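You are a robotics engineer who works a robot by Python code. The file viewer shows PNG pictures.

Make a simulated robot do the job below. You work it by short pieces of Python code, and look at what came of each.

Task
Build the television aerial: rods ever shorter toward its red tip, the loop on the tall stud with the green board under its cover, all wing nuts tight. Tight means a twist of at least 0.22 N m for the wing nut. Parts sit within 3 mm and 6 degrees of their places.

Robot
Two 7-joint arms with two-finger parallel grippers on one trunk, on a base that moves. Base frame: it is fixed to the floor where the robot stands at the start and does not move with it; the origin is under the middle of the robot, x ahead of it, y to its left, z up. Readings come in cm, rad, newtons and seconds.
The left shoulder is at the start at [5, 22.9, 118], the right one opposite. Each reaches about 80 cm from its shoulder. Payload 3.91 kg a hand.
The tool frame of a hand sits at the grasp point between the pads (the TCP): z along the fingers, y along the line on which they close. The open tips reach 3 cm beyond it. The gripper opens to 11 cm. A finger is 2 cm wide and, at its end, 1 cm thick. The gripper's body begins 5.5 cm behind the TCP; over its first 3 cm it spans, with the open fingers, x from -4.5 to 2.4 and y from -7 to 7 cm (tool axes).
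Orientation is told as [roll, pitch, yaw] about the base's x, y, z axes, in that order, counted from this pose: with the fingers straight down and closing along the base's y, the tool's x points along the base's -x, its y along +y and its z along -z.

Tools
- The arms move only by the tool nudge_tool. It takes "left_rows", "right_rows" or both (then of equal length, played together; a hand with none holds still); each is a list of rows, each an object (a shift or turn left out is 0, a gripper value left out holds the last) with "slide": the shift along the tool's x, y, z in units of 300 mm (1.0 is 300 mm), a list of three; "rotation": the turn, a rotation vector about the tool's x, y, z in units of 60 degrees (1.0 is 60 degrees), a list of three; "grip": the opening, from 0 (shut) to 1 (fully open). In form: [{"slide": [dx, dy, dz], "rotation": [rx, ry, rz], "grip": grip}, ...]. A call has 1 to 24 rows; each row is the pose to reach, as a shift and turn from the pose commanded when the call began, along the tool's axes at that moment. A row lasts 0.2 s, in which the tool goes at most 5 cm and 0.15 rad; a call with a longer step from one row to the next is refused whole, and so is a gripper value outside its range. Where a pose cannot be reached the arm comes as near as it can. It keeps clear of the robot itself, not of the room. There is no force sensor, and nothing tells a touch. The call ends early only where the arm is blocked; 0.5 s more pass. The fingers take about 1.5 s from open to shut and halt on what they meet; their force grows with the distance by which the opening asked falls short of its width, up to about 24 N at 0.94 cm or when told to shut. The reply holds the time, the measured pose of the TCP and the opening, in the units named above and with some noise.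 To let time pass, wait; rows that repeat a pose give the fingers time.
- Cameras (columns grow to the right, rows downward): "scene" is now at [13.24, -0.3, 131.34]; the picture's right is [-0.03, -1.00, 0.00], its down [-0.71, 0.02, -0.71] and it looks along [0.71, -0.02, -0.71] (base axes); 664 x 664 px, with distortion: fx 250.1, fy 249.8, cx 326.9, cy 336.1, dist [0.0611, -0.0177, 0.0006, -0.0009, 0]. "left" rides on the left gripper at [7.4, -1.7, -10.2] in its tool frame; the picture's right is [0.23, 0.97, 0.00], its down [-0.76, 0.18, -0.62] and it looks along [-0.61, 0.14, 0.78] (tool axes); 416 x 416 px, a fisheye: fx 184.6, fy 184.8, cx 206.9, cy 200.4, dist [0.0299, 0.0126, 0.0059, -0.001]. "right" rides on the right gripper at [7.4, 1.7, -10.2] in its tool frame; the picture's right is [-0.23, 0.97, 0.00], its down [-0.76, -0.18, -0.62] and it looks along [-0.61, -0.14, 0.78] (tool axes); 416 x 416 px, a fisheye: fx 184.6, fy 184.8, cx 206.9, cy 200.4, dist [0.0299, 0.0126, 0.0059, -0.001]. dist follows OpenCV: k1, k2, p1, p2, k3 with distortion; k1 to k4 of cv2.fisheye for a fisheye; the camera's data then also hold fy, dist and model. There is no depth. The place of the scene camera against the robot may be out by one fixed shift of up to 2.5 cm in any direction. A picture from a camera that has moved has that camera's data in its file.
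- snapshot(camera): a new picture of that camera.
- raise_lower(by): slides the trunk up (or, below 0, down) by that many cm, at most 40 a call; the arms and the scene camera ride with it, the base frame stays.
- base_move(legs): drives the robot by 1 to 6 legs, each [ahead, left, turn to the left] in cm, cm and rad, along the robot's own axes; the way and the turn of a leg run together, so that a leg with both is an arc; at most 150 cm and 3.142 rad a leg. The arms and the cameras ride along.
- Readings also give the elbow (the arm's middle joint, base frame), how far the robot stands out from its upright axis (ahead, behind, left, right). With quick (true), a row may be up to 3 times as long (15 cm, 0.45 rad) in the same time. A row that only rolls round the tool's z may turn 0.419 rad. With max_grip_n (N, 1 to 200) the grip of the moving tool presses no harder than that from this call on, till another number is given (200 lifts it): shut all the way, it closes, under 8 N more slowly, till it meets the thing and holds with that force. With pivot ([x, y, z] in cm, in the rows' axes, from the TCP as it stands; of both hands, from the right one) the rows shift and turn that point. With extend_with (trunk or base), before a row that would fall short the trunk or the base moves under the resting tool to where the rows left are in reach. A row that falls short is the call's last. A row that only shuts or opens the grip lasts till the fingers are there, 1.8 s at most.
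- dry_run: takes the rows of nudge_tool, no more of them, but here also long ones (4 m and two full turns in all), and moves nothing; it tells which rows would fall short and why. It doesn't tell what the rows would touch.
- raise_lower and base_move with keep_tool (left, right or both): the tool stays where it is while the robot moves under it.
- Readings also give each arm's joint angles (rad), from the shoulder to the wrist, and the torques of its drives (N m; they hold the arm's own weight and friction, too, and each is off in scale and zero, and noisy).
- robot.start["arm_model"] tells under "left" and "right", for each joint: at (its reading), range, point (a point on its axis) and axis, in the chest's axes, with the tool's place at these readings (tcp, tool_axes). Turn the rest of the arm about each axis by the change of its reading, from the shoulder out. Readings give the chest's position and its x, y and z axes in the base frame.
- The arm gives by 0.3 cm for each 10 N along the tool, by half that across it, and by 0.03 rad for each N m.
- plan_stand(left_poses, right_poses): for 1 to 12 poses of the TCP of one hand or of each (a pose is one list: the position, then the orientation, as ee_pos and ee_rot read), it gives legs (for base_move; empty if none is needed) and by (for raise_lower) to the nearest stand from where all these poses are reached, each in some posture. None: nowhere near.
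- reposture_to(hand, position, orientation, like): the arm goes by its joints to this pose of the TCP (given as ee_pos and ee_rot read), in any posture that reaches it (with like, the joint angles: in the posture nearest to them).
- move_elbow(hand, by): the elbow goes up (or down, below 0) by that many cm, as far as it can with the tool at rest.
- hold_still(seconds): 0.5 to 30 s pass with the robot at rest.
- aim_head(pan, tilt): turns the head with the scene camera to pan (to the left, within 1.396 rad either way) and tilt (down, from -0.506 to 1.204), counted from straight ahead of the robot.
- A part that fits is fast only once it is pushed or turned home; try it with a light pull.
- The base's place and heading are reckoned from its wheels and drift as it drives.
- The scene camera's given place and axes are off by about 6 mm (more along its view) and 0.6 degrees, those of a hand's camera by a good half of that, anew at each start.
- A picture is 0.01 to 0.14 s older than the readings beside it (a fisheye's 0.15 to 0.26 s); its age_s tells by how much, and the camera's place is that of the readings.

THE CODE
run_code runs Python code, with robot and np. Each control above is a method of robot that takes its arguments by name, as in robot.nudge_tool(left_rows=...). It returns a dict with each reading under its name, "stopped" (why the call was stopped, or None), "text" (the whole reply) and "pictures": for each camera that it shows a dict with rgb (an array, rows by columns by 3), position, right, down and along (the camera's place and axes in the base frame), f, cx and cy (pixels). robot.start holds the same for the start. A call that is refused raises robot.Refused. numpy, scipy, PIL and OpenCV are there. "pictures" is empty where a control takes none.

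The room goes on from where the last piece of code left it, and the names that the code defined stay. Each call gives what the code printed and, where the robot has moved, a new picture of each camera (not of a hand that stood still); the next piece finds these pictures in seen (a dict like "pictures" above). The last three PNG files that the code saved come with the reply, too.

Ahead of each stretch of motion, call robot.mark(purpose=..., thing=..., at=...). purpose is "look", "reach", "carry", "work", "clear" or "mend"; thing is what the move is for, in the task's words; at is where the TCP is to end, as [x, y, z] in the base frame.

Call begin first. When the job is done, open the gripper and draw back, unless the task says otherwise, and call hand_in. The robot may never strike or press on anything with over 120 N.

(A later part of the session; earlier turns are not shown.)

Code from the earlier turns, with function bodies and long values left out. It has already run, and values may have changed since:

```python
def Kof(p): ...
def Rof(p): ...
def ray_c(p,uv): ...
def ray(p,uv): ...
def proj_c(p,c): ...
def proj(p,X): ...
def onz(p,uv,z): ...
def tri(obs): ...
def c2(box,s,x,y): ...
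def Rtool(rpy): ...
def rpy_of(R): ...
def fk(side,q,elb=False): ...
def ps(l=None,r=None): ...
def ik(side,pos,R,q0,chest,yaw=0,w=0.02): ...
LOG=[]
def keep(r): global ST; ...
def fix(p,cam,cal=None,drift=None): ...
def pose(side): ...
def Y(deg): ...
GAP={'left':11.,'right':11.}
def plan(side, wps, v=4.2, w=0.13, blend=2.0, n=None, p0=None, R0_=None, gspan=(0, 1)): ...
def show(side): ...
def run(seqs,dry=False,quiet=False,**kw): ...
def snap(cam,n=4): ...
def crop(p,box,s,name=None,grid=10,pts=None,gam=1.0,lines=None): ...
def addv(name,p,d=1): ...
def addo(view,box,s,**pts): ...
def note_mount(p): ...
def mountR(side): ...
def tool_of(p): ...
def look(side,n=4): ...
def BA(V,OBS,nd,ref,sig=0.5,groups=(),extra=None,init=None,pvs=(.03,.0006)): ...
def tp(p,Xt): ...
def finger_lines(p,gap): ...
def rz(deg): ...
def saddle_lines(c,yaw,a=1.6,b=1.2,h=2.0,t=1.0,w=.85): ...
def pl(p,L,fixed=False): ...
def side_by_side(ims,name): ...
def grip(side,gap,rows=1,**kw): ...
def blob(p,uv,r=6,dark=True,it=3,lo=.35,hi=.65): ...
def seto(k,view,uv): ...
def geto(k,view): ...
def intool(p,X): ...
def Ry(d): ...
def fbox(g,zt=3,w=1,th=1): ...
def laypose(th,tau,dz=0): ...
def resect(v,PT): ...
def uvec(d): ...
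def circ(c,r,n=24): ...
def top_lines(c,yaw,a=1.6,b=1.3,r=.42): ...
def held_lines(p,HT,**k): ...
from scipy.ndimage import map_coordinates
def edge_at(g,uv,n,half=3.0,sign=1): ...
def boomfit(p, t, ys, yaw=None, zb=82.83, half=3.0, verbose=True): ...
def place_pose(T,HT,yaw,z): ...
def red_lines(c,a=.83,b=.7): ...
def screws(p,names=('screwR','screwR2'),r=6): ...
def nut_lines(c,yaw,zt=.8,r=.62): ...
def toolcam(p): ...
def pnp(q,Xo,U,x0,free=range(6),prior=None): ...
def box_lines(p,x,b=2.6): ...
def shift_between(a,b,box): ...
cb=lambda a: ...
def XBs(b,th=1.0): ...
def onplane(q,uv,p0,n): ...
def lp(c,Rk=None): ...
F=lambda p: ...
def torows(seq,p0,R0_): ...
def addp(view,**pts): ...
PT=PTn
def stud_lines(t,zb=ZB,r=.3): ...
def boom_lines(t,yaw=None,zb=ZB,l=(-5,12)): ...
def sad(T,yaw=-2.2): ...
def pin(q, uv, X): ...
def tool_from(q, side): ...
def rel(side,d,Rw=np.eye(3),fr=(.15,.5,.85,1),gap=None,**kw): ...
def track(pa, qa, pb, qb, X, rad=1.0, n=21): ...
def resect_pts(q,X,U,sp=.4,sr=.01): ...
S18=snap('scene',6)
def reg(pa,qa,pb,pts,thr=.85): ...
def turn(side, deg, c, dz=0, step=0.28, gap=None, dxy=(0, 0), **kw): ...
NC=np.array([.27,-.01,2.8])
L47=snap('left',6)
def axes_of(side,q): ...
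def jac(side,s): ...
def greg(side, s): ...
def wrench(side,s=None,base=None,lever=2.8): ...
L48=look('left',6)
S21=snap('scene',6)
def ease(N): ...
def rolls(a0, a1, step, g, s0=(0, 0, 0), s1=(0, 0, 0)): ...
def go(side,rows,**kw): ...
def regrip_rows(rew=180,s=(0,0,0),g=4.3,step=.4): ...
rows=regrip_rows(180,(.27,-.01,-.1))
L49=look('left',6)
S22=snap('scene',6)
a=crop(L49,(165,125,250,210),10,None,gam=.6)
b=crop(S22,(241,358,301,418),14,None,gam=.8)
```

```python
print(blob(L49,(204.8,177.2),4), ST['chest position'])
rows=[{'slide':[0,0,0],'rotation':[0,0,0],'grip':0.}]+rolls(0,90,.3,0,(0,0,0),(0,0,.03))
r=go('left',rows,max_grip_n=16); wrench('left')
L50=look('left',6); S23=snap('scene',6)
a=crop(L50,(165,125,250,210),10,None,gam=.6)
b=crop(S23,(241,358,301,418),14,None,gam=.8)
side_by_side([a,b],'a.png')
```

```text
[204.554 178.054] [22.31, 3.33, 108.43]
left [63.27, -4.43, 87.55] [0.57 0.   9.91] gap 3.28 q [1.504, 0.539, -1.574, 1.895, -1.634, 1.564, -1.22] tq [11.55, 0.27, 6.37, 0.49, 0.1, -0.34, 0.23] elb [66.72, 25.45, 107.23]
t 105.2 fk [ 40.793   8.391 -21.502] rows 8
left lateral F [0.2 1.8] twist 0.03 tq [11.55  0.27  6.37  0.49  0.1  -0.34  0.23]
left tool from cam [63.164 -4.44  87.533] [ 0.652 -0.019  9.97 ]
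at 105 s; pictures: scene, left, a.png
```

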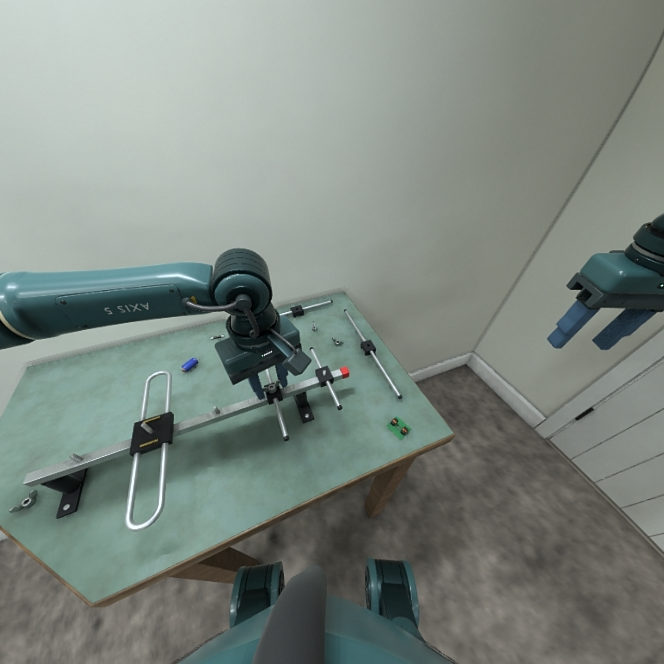

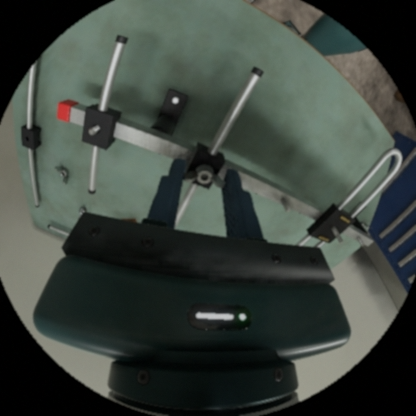

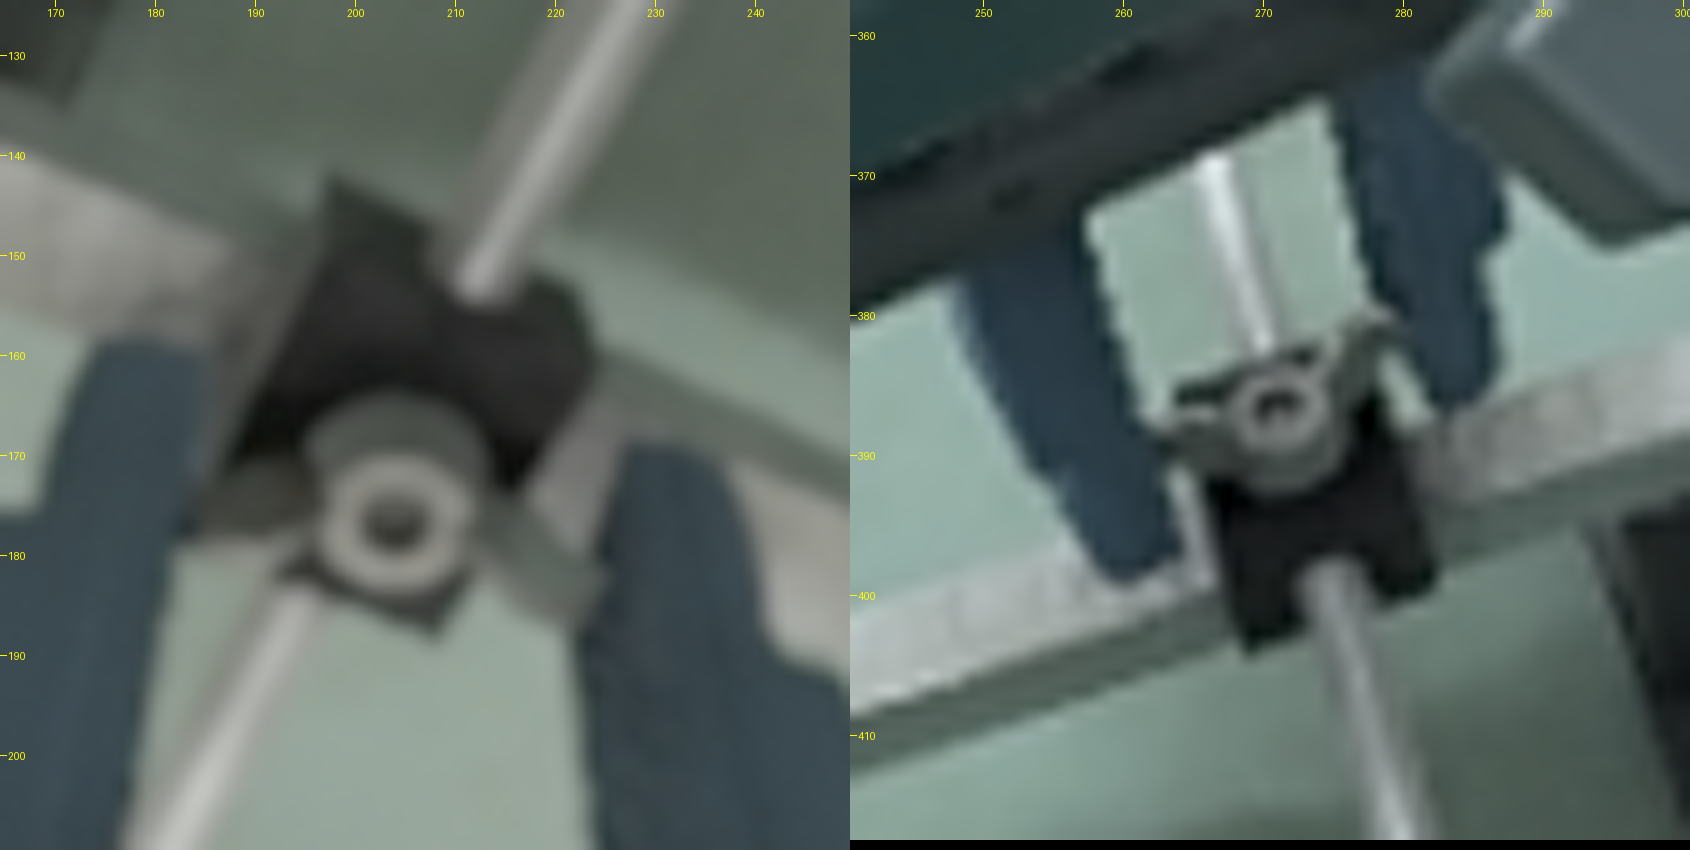

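```python
ims=[crop(S,(251,368,291,408),14,None,gam=.7) for S in (S18,S23)]
side_by_side(ims,'b.png')
qS=pin(F(S23),(271.5,388.3),PT['t4'])
for dz in (0,.2,.4,.6): print(dz,proj(qS,np.array(PT['t4'])+[0,0,dz]))
print(blob(S23,(271,386.6),2),blob(S18,(271,386.),2))
rows=rolls(0,90,.3,0,(0,0,0),(0,0,.03))
r=go('left',rows); wrench('left')
L51=look('left',6)
a=crop(L51,(165,125,250,210),10,'a.png',gam=.6)
```

```text
0 [271.5 388.3]
0.2 [271.323 387.67 ]
0.4 [271.144 387.037]
0.6 [270.964 386.399]
[270.834 386.31 ] [270.941 386.363]
left [63.05, -4.52, 87.55] [  0.23   0.34 -80.04] gap 3.28 q [1.529, 0.539, -1.604, 1.901, -1.623, 1.538, -2.782] tq [11.36, 0.01, 5.07, -0.11, 0.12, 0.09, 0.14] elb [66.59, 25.14, 107.65]
t 106.9 fk [ 40.708   8.311 -21.527] rows 7
left lateral F [-0.  -0.2] twist -0.06 tq [11.36  0.01  5.07 -0.11  0.12  0.09  0.14]
left tool from cam [63.17  -4.65  87.595] [  0.316   0.345 -80.025]
at 107 s; pictures: scene, left, b.png, a.png
```

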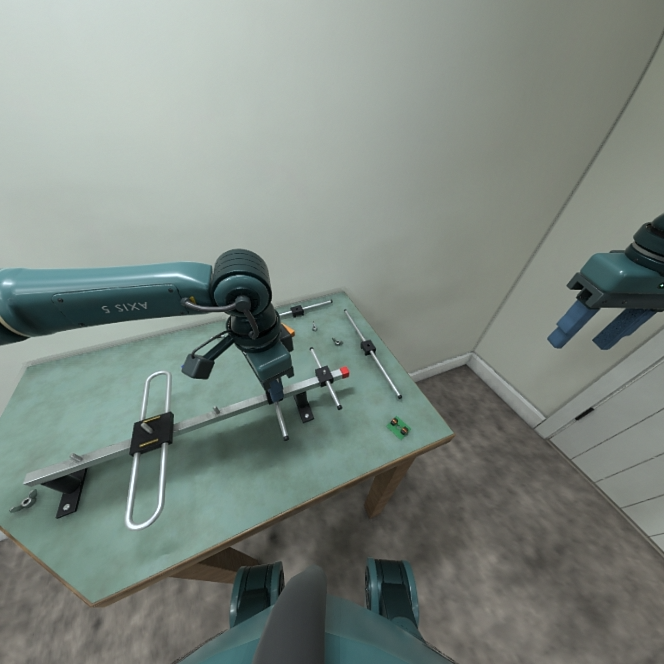

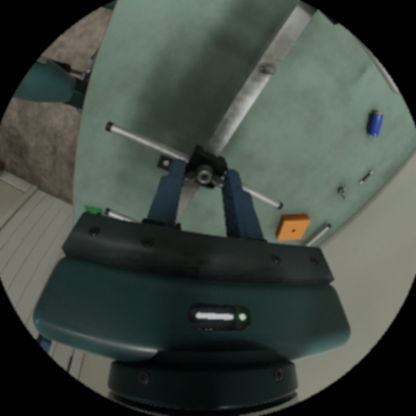

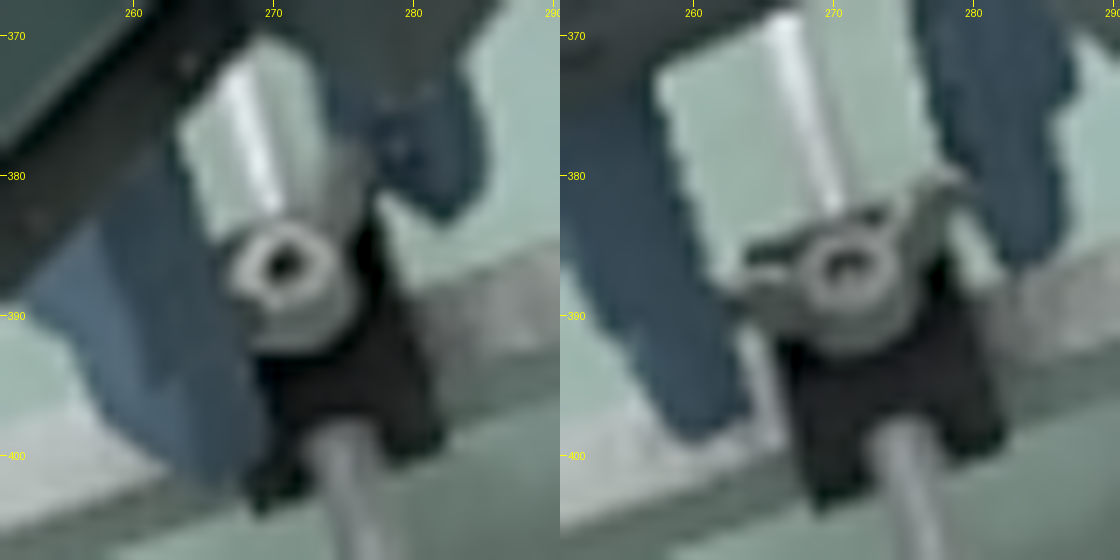

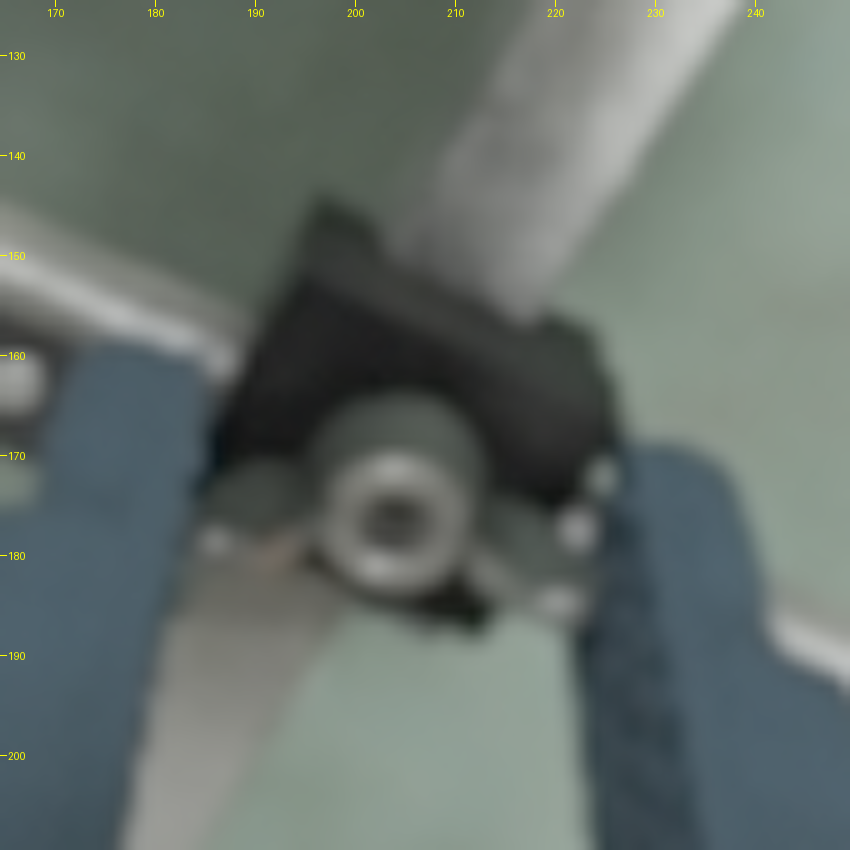

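```python
def shift2(pa,pb,mask):
    ga=gaussian_filter(pa['rgb'].mean(2),.6);gb=gaussian_filter(pb['rgb'].mean(2),.6); yy,xx=np.nonzero(mask); A=ga[yy,xx];A=(A-A.mean())/A.std()
    from scipy.optimize import minimize
    def sc(d):
        B=map_coordinates(gb,[yy+d[1],xx+d[0]],order=3); return -(A*(B-B.mean())).mean()/B.std()
    m=minimize(sc,[0,0],method='Nelder-Mead',options=dict(xatol=.01,initial_simplex=[[0,0],[1,0],[0,1]])); return m.x.round(2),round(-m.fun,3)
from scipy.ndimage import gaussian_filter
yy,xx=np.mgrid[:416,:416]
dn=np.hypot(xx-204.2,yy-175.6)
print('hub top',shift2(L48,L51,(dn<9)&(dn>4)))
print('hub base edge',shift2(L48,L51,(np.hypot(xx-204.2,yy-171.5)<11.5)&(yy<168)))
print('saddle far',shift2(L48,L51,(xx>188)&(xx<230)&(yy>138)&(yy<160)))
print('saddle near',shift2(L48,L51,(xx>200)&(xx<216)&(yy>184)&(yy<192)))
print('tube L',shift2(L48,L51,(xx>168)&(xx<185)&(yy>145)&(yy<157)))
print('tube R',shift2(L48,L51,(xx>244)&(xx<262)&(yy>180)&(yy<200)))
print('finger',shift2(L48,L51,(xx>160)&(xx<172)&(yy>170)&(yy<200)))
q=F(L51); t,R=tool_of(L51); X=t+R@[.1,0,2.5]; print(proj(q,X),proj(q,X-[0,0,.1])-proj(q,X),proj(q,X+R[:,0]*.1)-proj(q,X))
side_by_side([crop(L,(180,135,235,195),14,None,gam=.6) for L in (L48,L51)],'a.png')
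```

```text
hub top (array([-0.5 ,  1.14]), np.float64(0.971))
hub base edge (array([-0.3 ,  1.19]), np.float64(0.993))
saddle far (array([-0.25,  1.55]), np.float64(0.994))
saddle near (array([-0.46,  0.81]), np.float64(0.995))
tube L (array([-0.54,  0.44]), np.float64(0.992))
tube R (array([0.59, 2.3 ]), np.float64(0.978))
finger (array([-0.15,  0.16]), np.float64(0.993))
[203.792 176.869] [ 0.004 -0.632] [ 0.268 -1.02 ]
at 107 s; pictures: a.png
```

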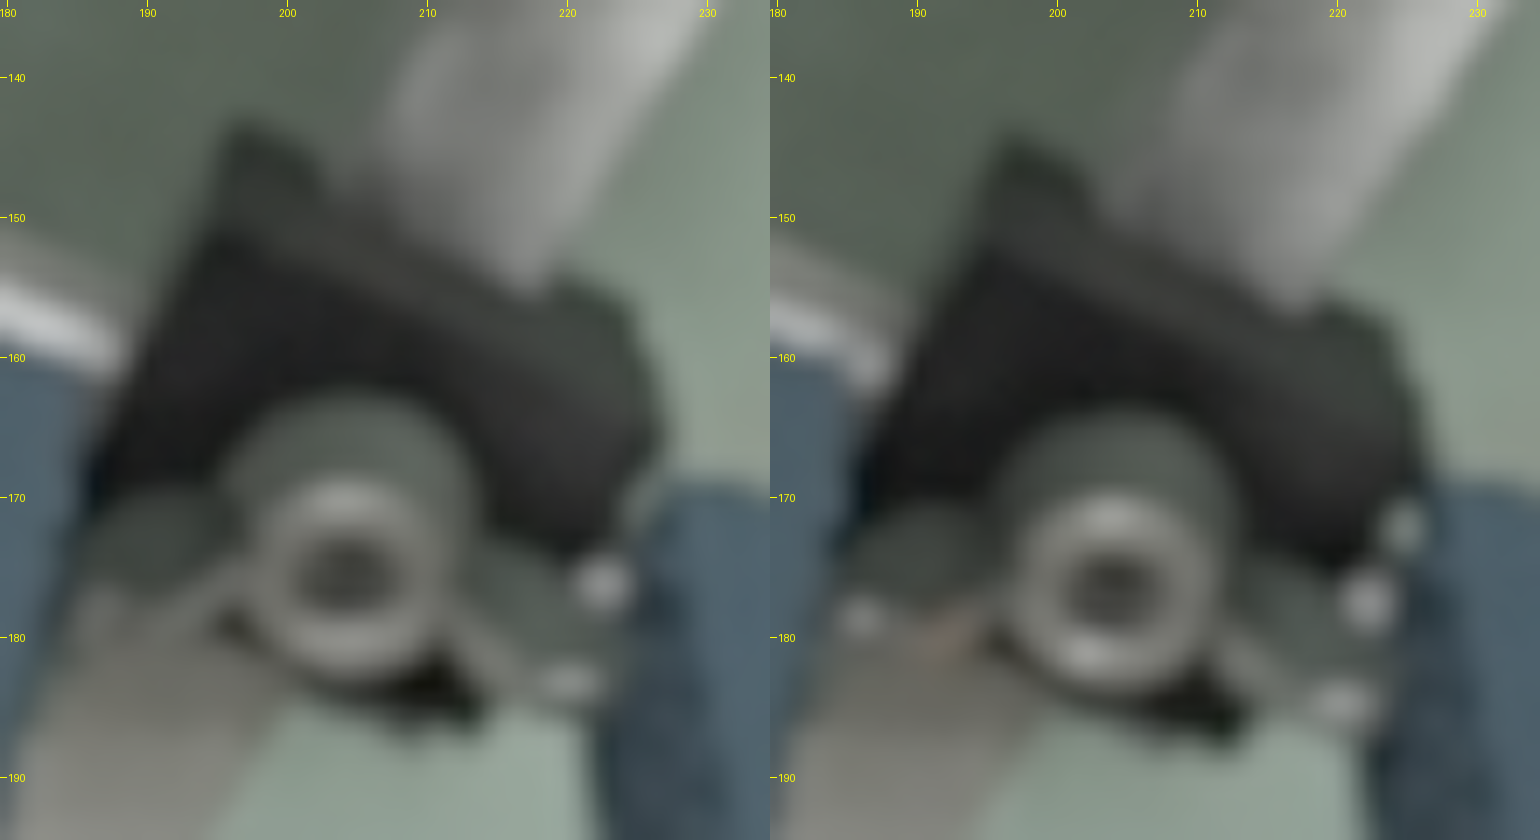

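```python
robot.mark(purpose='work',thing='wing nut on the fourth stud: light pull',at=[63.1,-4.5,87.8])
rows=[{'slide':[0,0,-z/30],'rotation':[0,0,0],'grip':0.} for z in (.15,.33,.35)]
r=go('left',rows); wrench('left')
L52=look('left',6)
print('hub top',shift2(L51,L52,(dn<9)&(dn>4)))
print('saddle far',shift2(L51,L52,(xx>188)&(xx<230)&(yy>138)&(yy<160)))
print('cap 48-51',shift2(L48,L51,(xx>360)&(xx<390)&(yy>100)&(yy<140)))
side_by_side([crop(L,(180,135,235,195),14,None,gam=.6) for L in (L51,L52)],'a.png')
```

```text
left [63.06, -4.52, 87.56] [  0.     0.57 -79.98] gap 3.28 q [1.531, 0.539, -1.602, 1.901, -1.621, 1.541, -2.782] tq [14.44, 0.24, 8.05, 0.26, 0.15, 0.31, 0.26] elb [66.5, 25.12, 107.83]
t 107.6 fk [ 40.725   8.324 -21.394] rows 3
left lateral F [-0.1 -1.2] twist 0.06 tq [14.44  0.24  8.05  0.26  0.15  0.31  0.26]
left tool from cam [63.08  -4.548 87.535] [  0.099   0.451 -80.022]
hub top (array([-0.12, -0.06]), np.float64(0.99))
saddle far (array([-1.04, -1.14]), np.float64(0.983))
cap 48-51 (array([-1.24,  3.87]), np.float64(0.997))
at 108 s; pictures: scene, a.png
```

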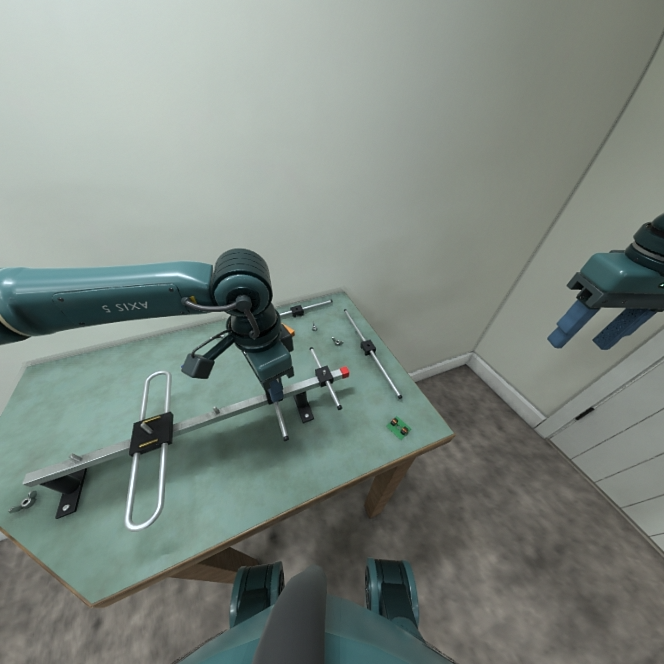

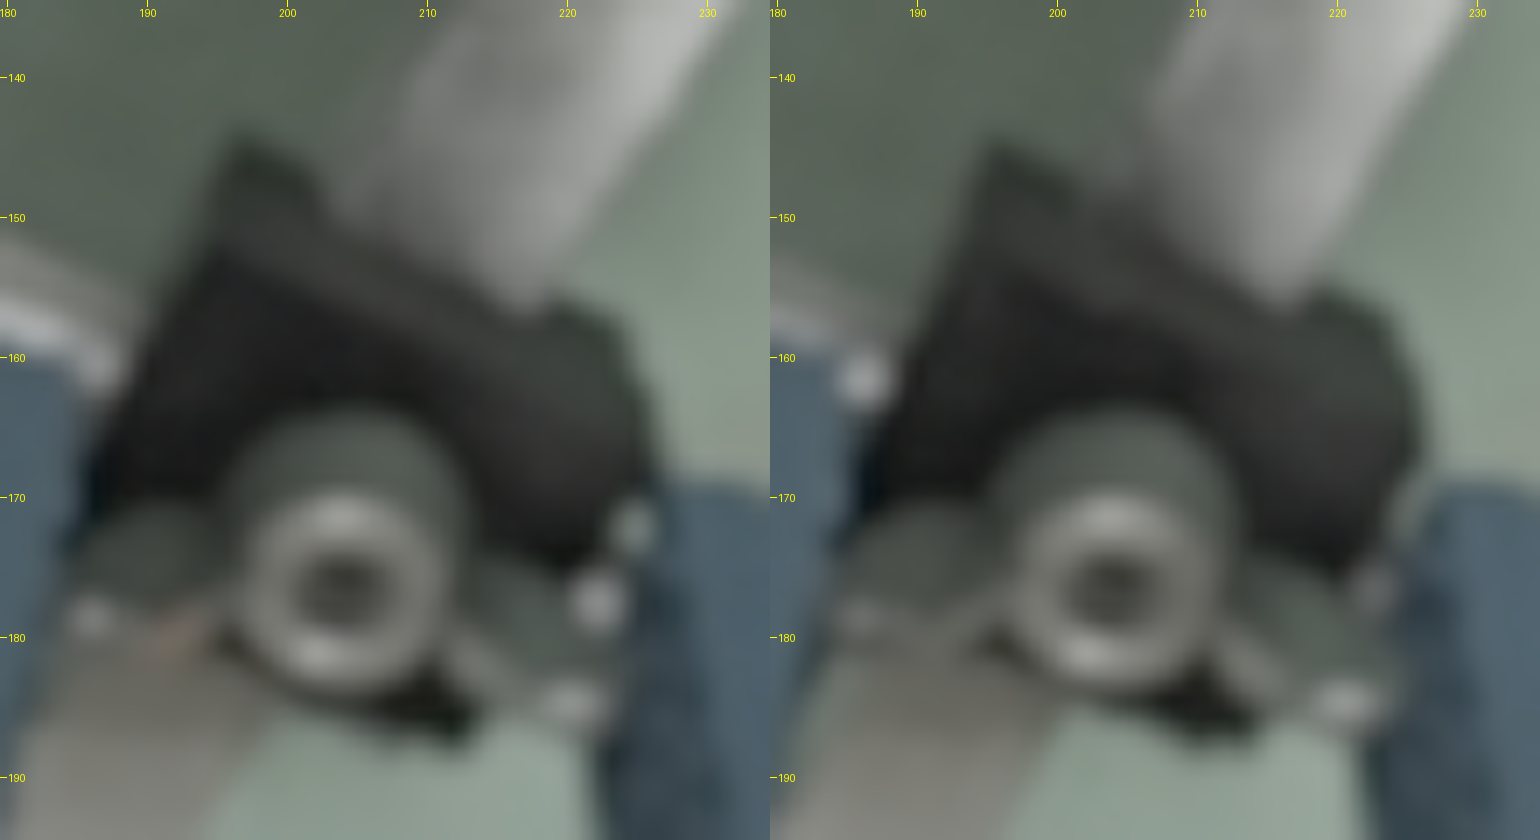

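```python
robot.mark(purpose='work',thing='wing nut on the fourth stud',at=[63.1,-4.5,87.55])
def stroke(side,rew,fwd,s=(0,0,0),dz=0,g=4.3,step=.36,**kw):
    a=regrip_rows(rew,s,g); s=np.array(s,float)
    rows=a+rolls(-rew,-rew+fwd,step,0,s,s+[0,0,dz]); quick=np.abs(s).max()>0 or dz!=0
    r=go(side,rows,quick=bool(quick),**kw); return wrench(side)
TOT=475
F_,tw=stroke('left',180,90,s=(0,0,.27),dz=.02); TOT+=90
if tw>-.15:
    go('left',rolls(0,90,.36,0)); F_,tw=wrench('left'); TOT+=90
print(TOT)
L53=look('left',6)
print('hub top',shift2(L51,L53,(dn<9)&(dn>4)))
print('saddle far',shift2(L51,L53,(xx>188)&(xx<230)&(yy>138)&(yy<160)))
side_by_side([crop(L,(180,135,235,195),14,None,gam=.6) for L in (L51,L53)],'a.png')
```

```text
left [63.12, -4.52, 87.52] [0.4  0.17 9.68] gap 3.28 q [1.51, 0.545, -1.574, 1.901, -1.628, 1.56, -1.222] tq [11.85, 0.27, 6.71, 0.56, 0.7, 0.33, 0.14] elb [66.55, 25.08, 107.0]
t 112.7 fk [ 40.74    8.458 -21.282] rows 19
left lateral F [ 2.4 -1.7] twist -0.06 tq [11.85  0.27  6.71  0.56  0.7   0.33  0.14]
left [63.07, -4.56, 87.5] [  0.34   0.4  -80.39] gap 3.28 q [1.524, 0.539, -1.6, 1.902, -1.63, 1.541, -2.786] tq [11.71, 0.3, 5.69, 0.84, 0.66, 0.2, 0.14] elb [66.92, 25.12, 107.84]
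t 114.4 fk [ 40.736   8.316 -21.58 ] rows 7
left lateral F [ 2.3 -1.1] twist -0.06 tq [11.71  0.3   5.69  0.84  0.66  0.2   0.14]
655
left tool from cam [63.048 -4.649 87.471] [  0.406   0.476 -80.309]
hub top (array([-0.2 ,  0.46]), np.float64(0.959))
saddle far (array([-0.57,  0.23]), np.float64(0.992))
at 114 s; pictures: scene, a.png
```

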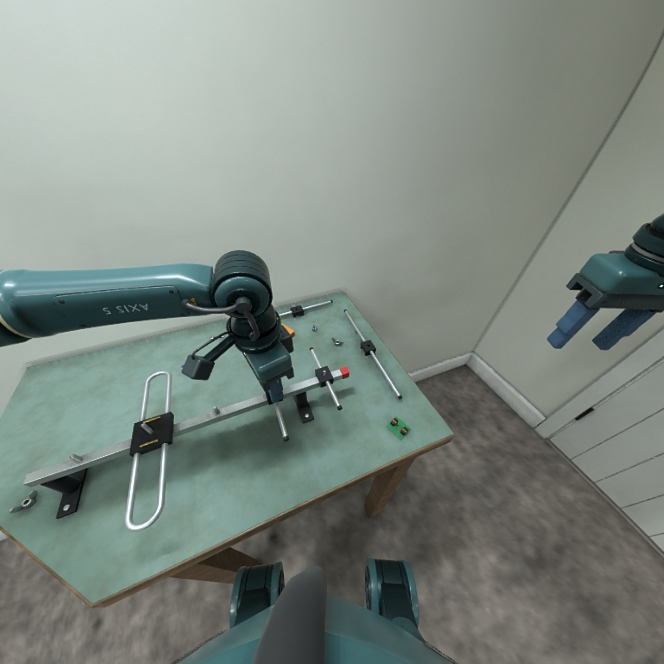

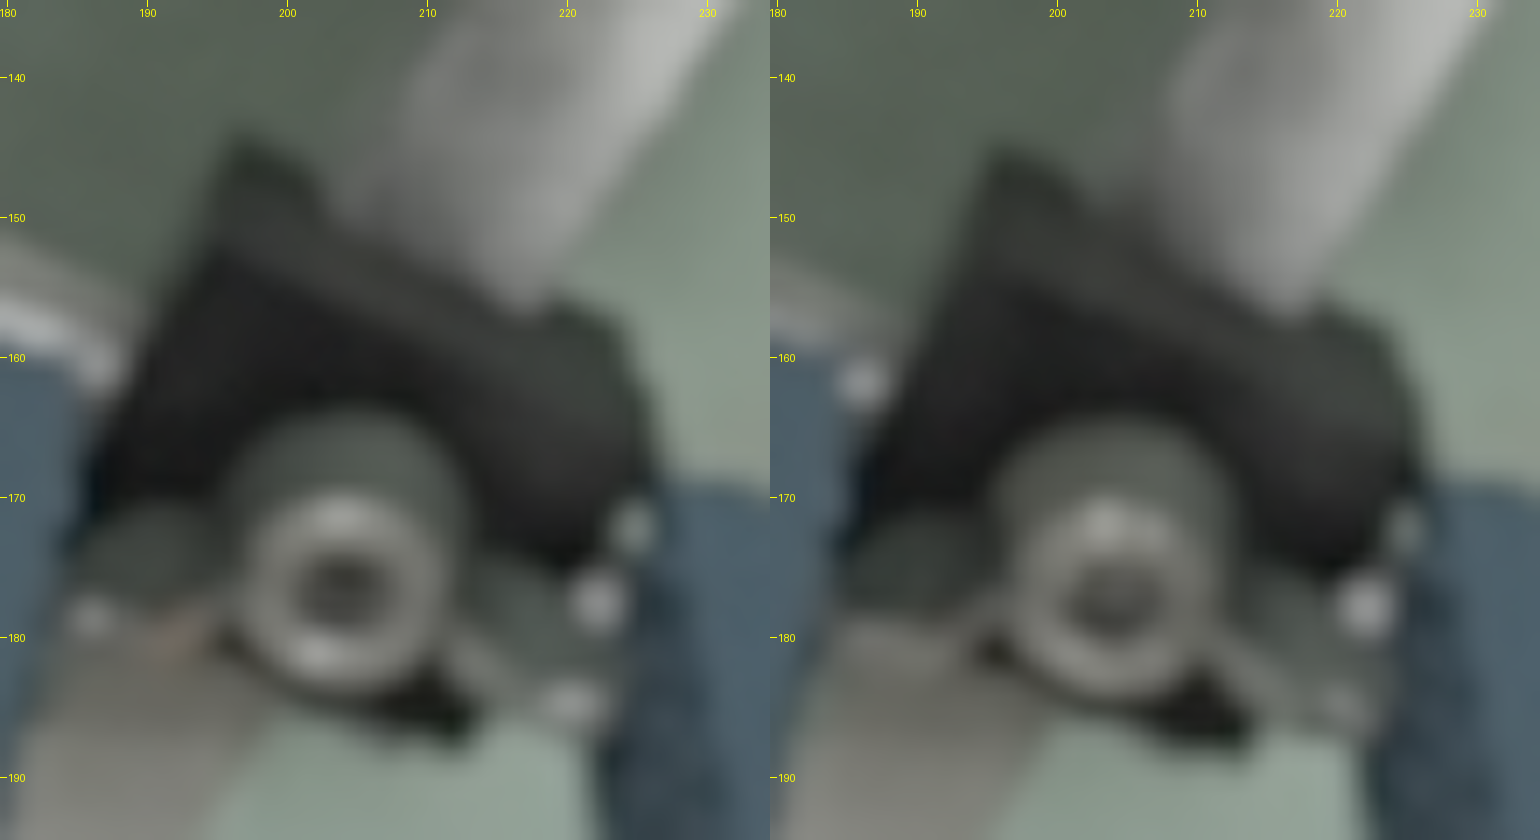

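```python
for k in range(2):
    F_,tw=stroke('left',180,90); TOT+=90
    if tw<-.14: break
    go('left',rolls(0,90,.36,0)); F_,tw=wrench('left'); TOT+=90
    if tw<-.14: break
print(TOT)
L54=look('left',6)
print('hub top',shift2(L53,L54,(dn<9)&(dn>4)))
print('saddle far',shift2(L53,L54,(xx>188)&(xx<230)&(yy>138)&(yy<160)))
side_by_side([crop(L,(180,135,235,195),14,None,gam=.6) for L in (L53,L54)],'a.png')
```

```text
left [63.08, -4.53, 87.53] [0.4  0.11 9.8 ] gap 3.28 q [1.52, 0.543, -1.59, 1.899, -1.621, 1.548, -1.22] tq [11.57, 0.01, 6.2, -0.23, -0.01, 0.16, 0.11] elb [66.8, 25.34, 107.42]
t 119.8 fk [ 40.713   8.417 -21.421] rows 19
left lateral F [-0.7 -0.4] twist -0.09 tq [11.57  0.01  6.2  -0.23 -0.01  0.16  0.11]
left [63.08, -4.51, 87.51] [ -0.11   0.4  -80.16] gap 3.28 q [1.525, 0.545, -1.597, 1.901, -1.62, 1.541, -2.789] tq [11.61, 1.03, 5.97, -0.48, 0.07, 0.64, 0.16] elb [66.53, 25.41, 107.58]
t 121.6 fk [ 40.723   8.455 -21.457] rows 7
left lateral F [-0.7 -2.6] twist -0.04 tq [11.61  1.03  5.97 -0.48  0.07  0.64  0.16]
left [63.13, -4.43, 87.58] [ 0.4  -0.34  9.91] gap 3.28 q [1.532, 0.543, -1.592, 1.904, -1.616, 1.552, -1.213] tq [11.16, 0.36, 5.48, 0.64, 0.78, 0.19, 0.13] elb [66.7, 24.96, 107.41]
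t 127.0 fk [ 40.691   8.459 -21.046] rows 19
left lateral F [ 2.9 -1.2] twist -0.07 tq [11.16  0.36  5.48  0.64  0.78  0.19  0.13]
left [63.1, -4.47, 87.56] [  0.06   0.4  -80.04] gap 3.28 q [1.532, 0.541, -1.606, 1.901, -1.62, 1.538, -2.782] tq [14.35, 0.38, 7.54, 0.36, 0.14, 0.3, 0.28] elb [66.64, 25.41, 107.62]
t 129.2 fk [ 40.722   8.406 -21.483] rows 7
left lateral F [-0.1 -1.1] twist 0.08 tq [14.35  0.38  7.54  0.36  0.14  0.3   0.28]
1015
left tool from cam [63.126 -4.535 87.595] [  0.134   0.385 -79.951]
hub top (array([ 0.17, -0.77]), np.float64(0.887))
saddle far (array([-0.55, -1.02]), np.float64(0.996))
at 129 s; pictures: scene, a.png
```

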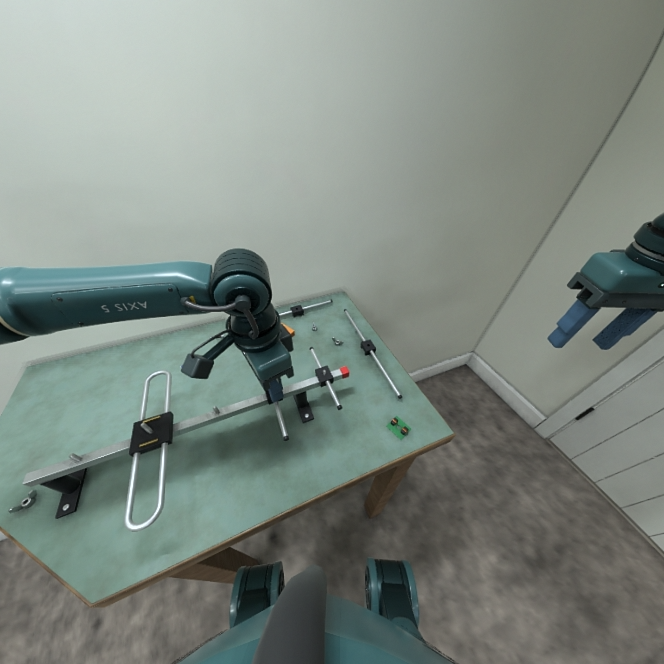

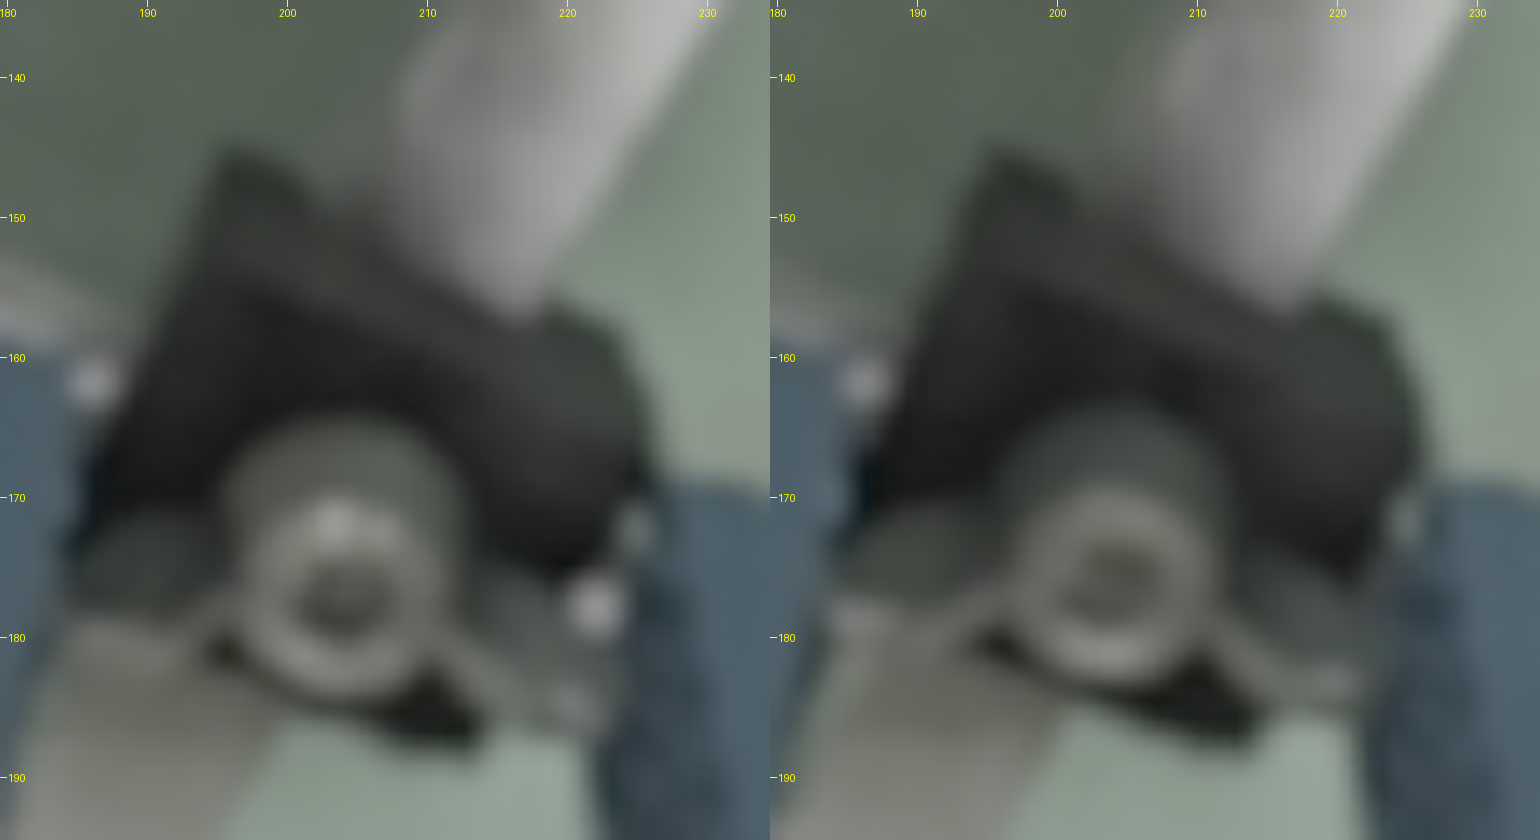

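```python
for k in range(3):
    F_,tw=stroke('left',180,90,s=(0,0,.12 if k==0 else 0)); TOT+=90
    if tw<-.14: break
    go('left',rolls(0,90,.36,0)); F_,tw=wrench('left'); TOT+=90
    if tw<-.14: break
print(TOT)
L55=look('left',6)
side_by_side([crop(L,(180,135,235,195),14,None,gam=.6) for L in (L54,L55)],'a.png')
```

```text
left [63.16, -4.43, 87.58] [0.4  0.06 9.91] gap 3.28 q [1.534, 0.543, -1.59, 1.899, -1.609, 1.552, -1.218] tq [10.32, 0.0, 5.08, -0.47, 0.04, 0.02, 0.22] elb [66.95, 25.32, 107.41]
t 134.8 fk [ 40.771   8.443 -20.919] rows 19
left lateral F [-0.3  0.2] twist 0.02 tq [10.32  0.    5.08 -0.47  0.04  0.02  0.22]
left [63.1, -4.48, 87.55] [  0.17   0.06 -80.33] gap 3.28 q [1.534, 0.545, -1.592, 1.906, -1.616, 1.548, -2.786] tq [9.96, 1.2, 4.75, 0.74, 0.53, 0.58, 0.12] elb [66.95, 25.32, 107.41]
t 136.6 fk [ 40.723   8.438 -20.974] rows 7
left lateral F [ 1.4 -2.7] twist -0.08 tq [9.96 1.2  4.75 0.74 0.53 0.58 0.12]
left [63.18, -4.42, 87.58] [ 0.29 -0.34  9.57] gap 3.28 q [1.522, 0.545, -1.581, 1.904, -1.625, 1.557, -1.218] tq [11.36, 0.0, 4.98, 0.89, 0.53, 0.42, 0.13] elb [66.71, 25.51, 107.37]
t 141.8 fk [ 40.782   8.477 -21.065] rows 19
left lateral F [ 1.5 -2. ] twist -0.07 tq [11.36  0.    4.98  0.89  0.53  0.42  0.13]
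left [63.04, -4.54, 87.6] [ -0.11   0.52 -80.56] gap 3.28 q [1.555, 0.538, -1.609, 1.897, -1.595, 1.538, -2.793] tq [10.56, 0.11, 5.31, -0.31, 0.18, 0.15, 0.16] elb [66.61, 25.32, 107.79]
t 143.6 fk [ 40.784   8.287 -20.756] rows 7
left lateral F [ 0.2 -0.5] twist -0.04 tq [10.56  0.11  5.31 -0.31  0.18  0.15  0.16]
left [62.97, -4.48, 87.37] [0.57 0.   9.63] gap 3.11 q [1.511, 0.539, -1.574, 1.901, -1.627, 1.564, -1.216] tq [11.78, 0.26, 6.0, -0.18, 0.02, 0.07, 0.26] elb [66.7, 25.45, 107.23]
t 149.2 fk [ 40.64    8.307 -21.241] rows 19
left lateral F [-0.5 -0. ] twist 0.06 tq [11.78  0.26  6.   -0.18  0.02  0.07  0.26]
left [63.16, -4.67, 87.5] [  0.11   0.46 -80.21] gap 1.25 q [1.538, 0.541, -1.597, 1.901, -1.611, 1.546, -2.787] tq [11.03, -0.13, 5.12, -0.3, 0.15, 0.17, 0.13] elb [66.91, 25.17, 107.54]
t 151.0 fk [ 40.753   8.366 -20.99 ] rows 7
left lateral F [ 0.  -0.6] twist -0.07 tq [11.03 -0.13  5.12 -0.3   0.15  0.17  0.13]
1555
left tool from cam [62.966 -4.485 87.637] [  0.071   0.511 -80.16 ]
at 151 s; pictures: scene, left, a.png
```

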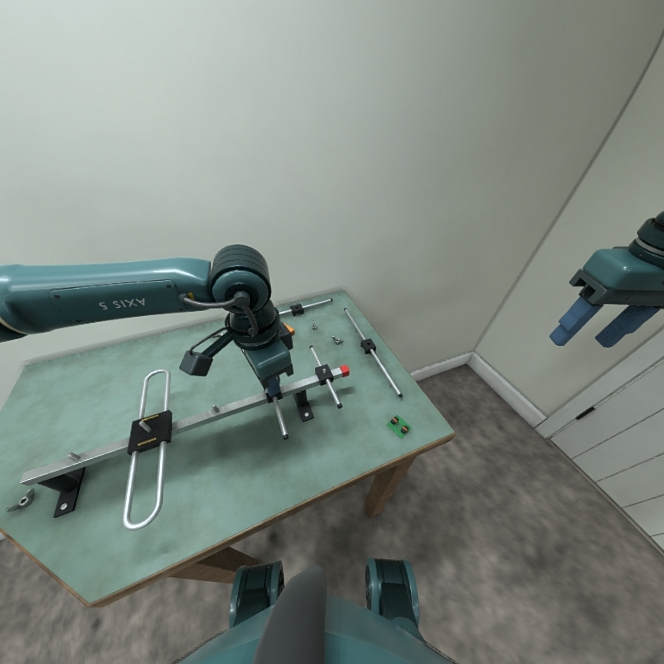

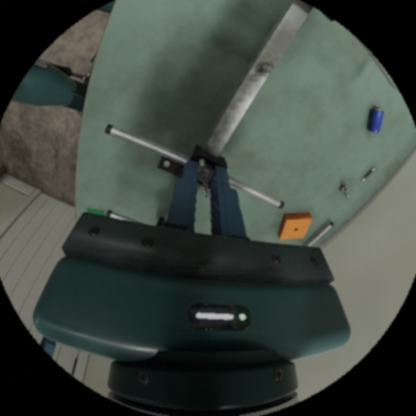

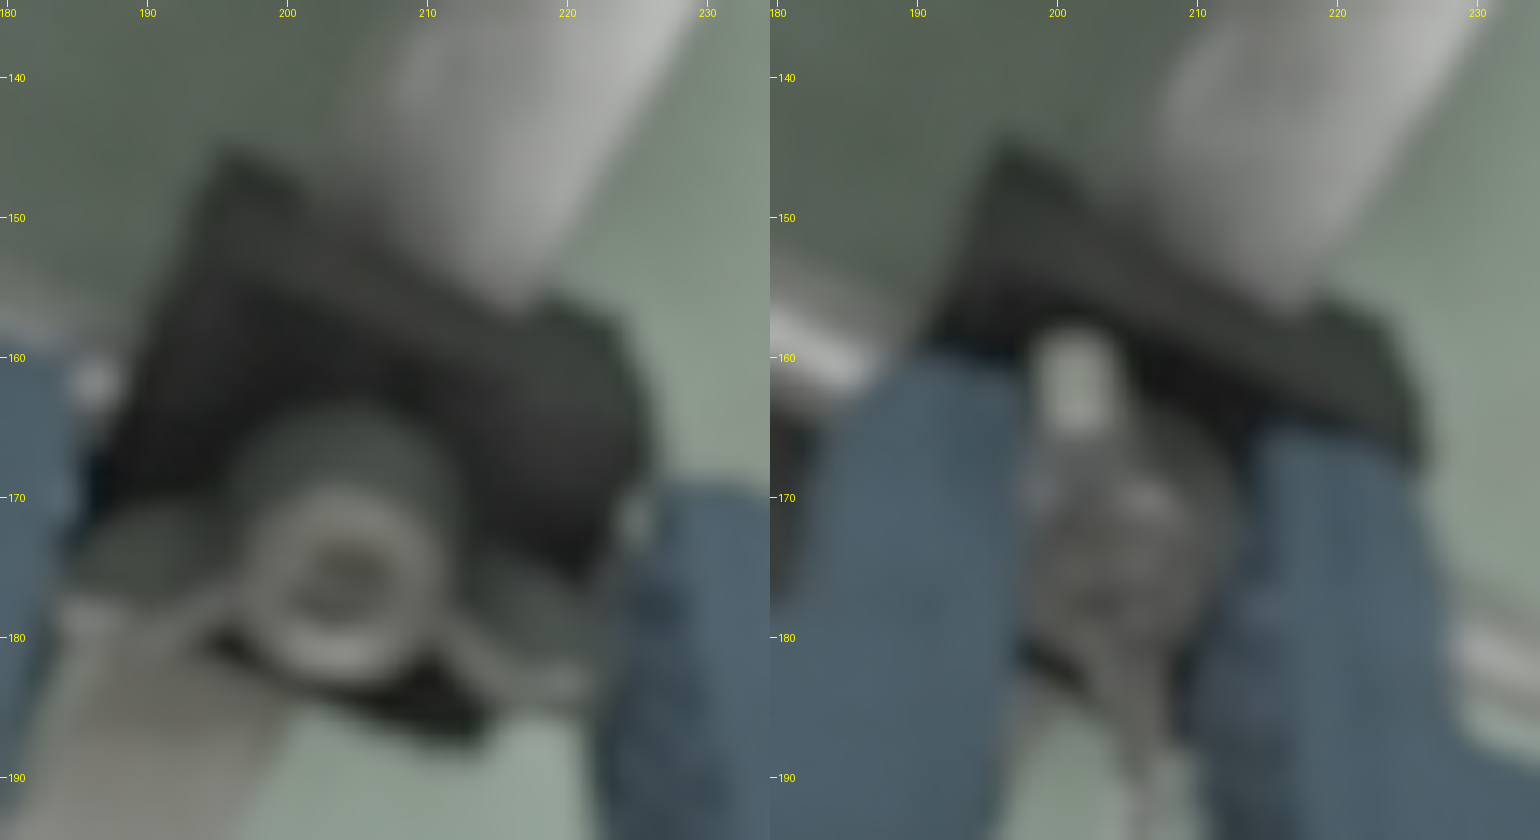

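```python
r=go('left',rolls(0,9.5,.1,0)); wrench('left')
L56=look('left',6)
side_by_side([crop(L,(180,135,235,205),12,None,gam=.6) for L in (L55,L56)],'a.png')
for i in range(3):
    o=robot.snapshot(camera='scene'); print({k:v for k,v in o.items() if k not in('pictures','text')})
```

```text
left [63.16, -4.66, 87.51] [ -0.06   0.4  -89.27] gap 1.25 q [1.538, 0.541, -1.597, 1.901, -1.609, 1.546, -2.946] tq [11.46, 0.65, 5.96, -0.24, 0.19, 0.11, 0.02] elb [66.91, 25.17, 107.54]
t 152.0 fk [ 40.717   8.357 -20.99 ] rows 4
left lateral F [ 0.3 -0.3] twist -0.18 tq [11.46  0.65  5.96 -0.24  0.19  0.11  0.02]
left tool from cam [63.185 -4.634 87.54 ] [ -0.043   0.456 -89.195]
{'stopped': None, 'taken': ''}
{'stopped': None, 'taken': ''}
{'stopped': None, 'taken': ''}
at 152 s; pictures: scene, left, a.png
```

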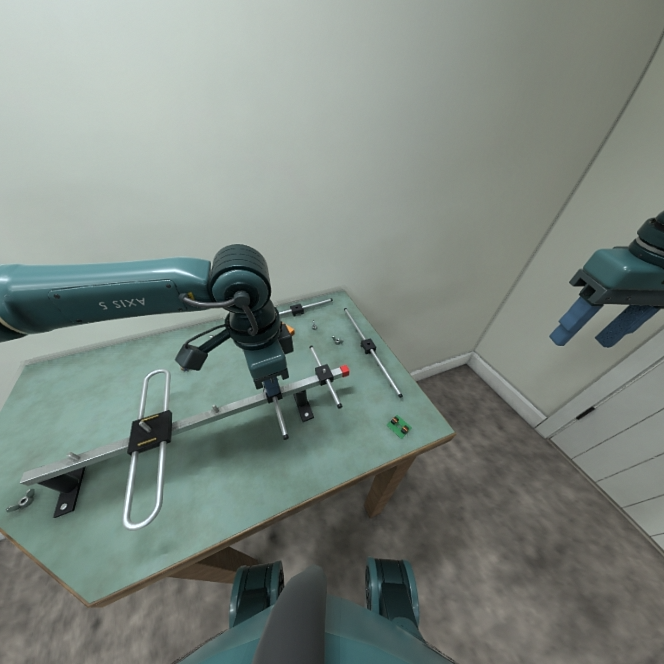

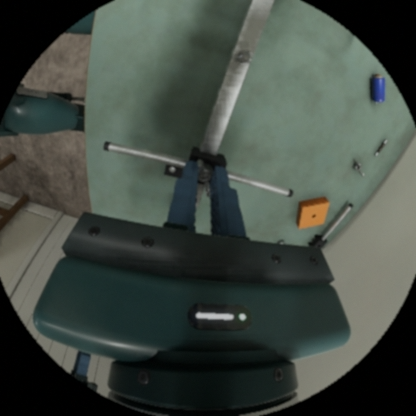

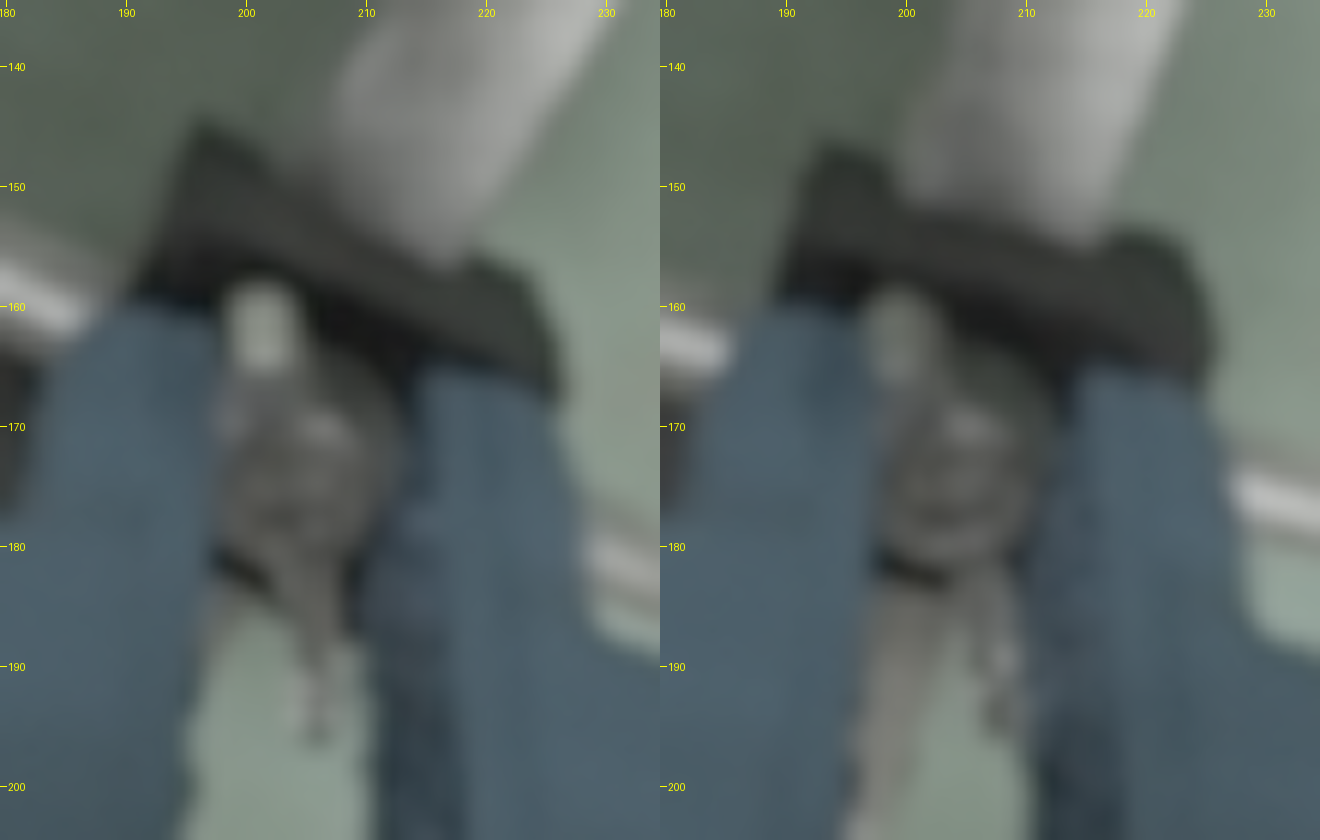

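```python
def tz(p,uv,z):
    # point in the tool frame at tool depth z
    q=F(p); t,R=tool_of(p); o=(q['position']-t)@R; d=ray(q,uv)@R; return o+d*(z-o[2])/d[2]
for L,a,b in((L55,(201.4,161.5),(205.8,192)),(L56,(199.8,162),(207.5,191.5))):
    A=tz(L,a,2.0);B=tz(L,b,2.0); print(A,B,(A+B)/2,np.degrees(np.arctan2(*(A-B)[1::-1])), tz(L,(203.8,175.3),2.7))
print(tz(L54,(204,176),2.6))
```

```text
[ 1.678 -0.53   2.   ] [-0.999  0.423  2.   ] [ 0.34  -0.053  2.   ] -19.597570249687738 [ 0.128 -0.006  2.7  ]
[ 1.611 -0.637  2.   ] [-0.917  0.549  2.   ] [ 0.347 -0.044  2.   ] -25.14772699054903 [ 0.128 -0.006  2.7  ]
[0.126 0.012 2.6  ]
at 152 s; pictures: none, as the robot has not moved
```

```python
a=regrip_rows(190,(.1,0,0),4.3)
rows=a+rolls(-190,-190+18,.12,0,(.1,0,0),(.1,0,0))
r=go('left',rows,quick=True,max_grip_n=14); wrench('left')
L57=look('left',6)
side_by_side([crop(L,(180,135,235,205),12,None,gam=.6) for L in (L56,L57)],'a.png')
```

```text
left [63.11, -4.37, 87.51] [-0.11 -0.57 82.74] gap 1.32 q [1.508, 0.543, -1.567, 1.904, -1.634, 1.571, 0.058] tq [12.32, 0.03, 5.95, 0.4, -0.03, 0.06, -0.08] elb [66.74, 25.11, 107.28]
t 157.4 fk [ 40.731   8.468 -21.129] rows 17
left lateral F [-0.7  0.1] twist -0.28 tq [12.32  0.03  5.95  0.4  -0.03  0.06 -0.08]
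left tool from cam [63.094 -4.475 87.449] [-0.156 -0.569 82.706]
at 157 s; pictures: scene, left, a.png
```

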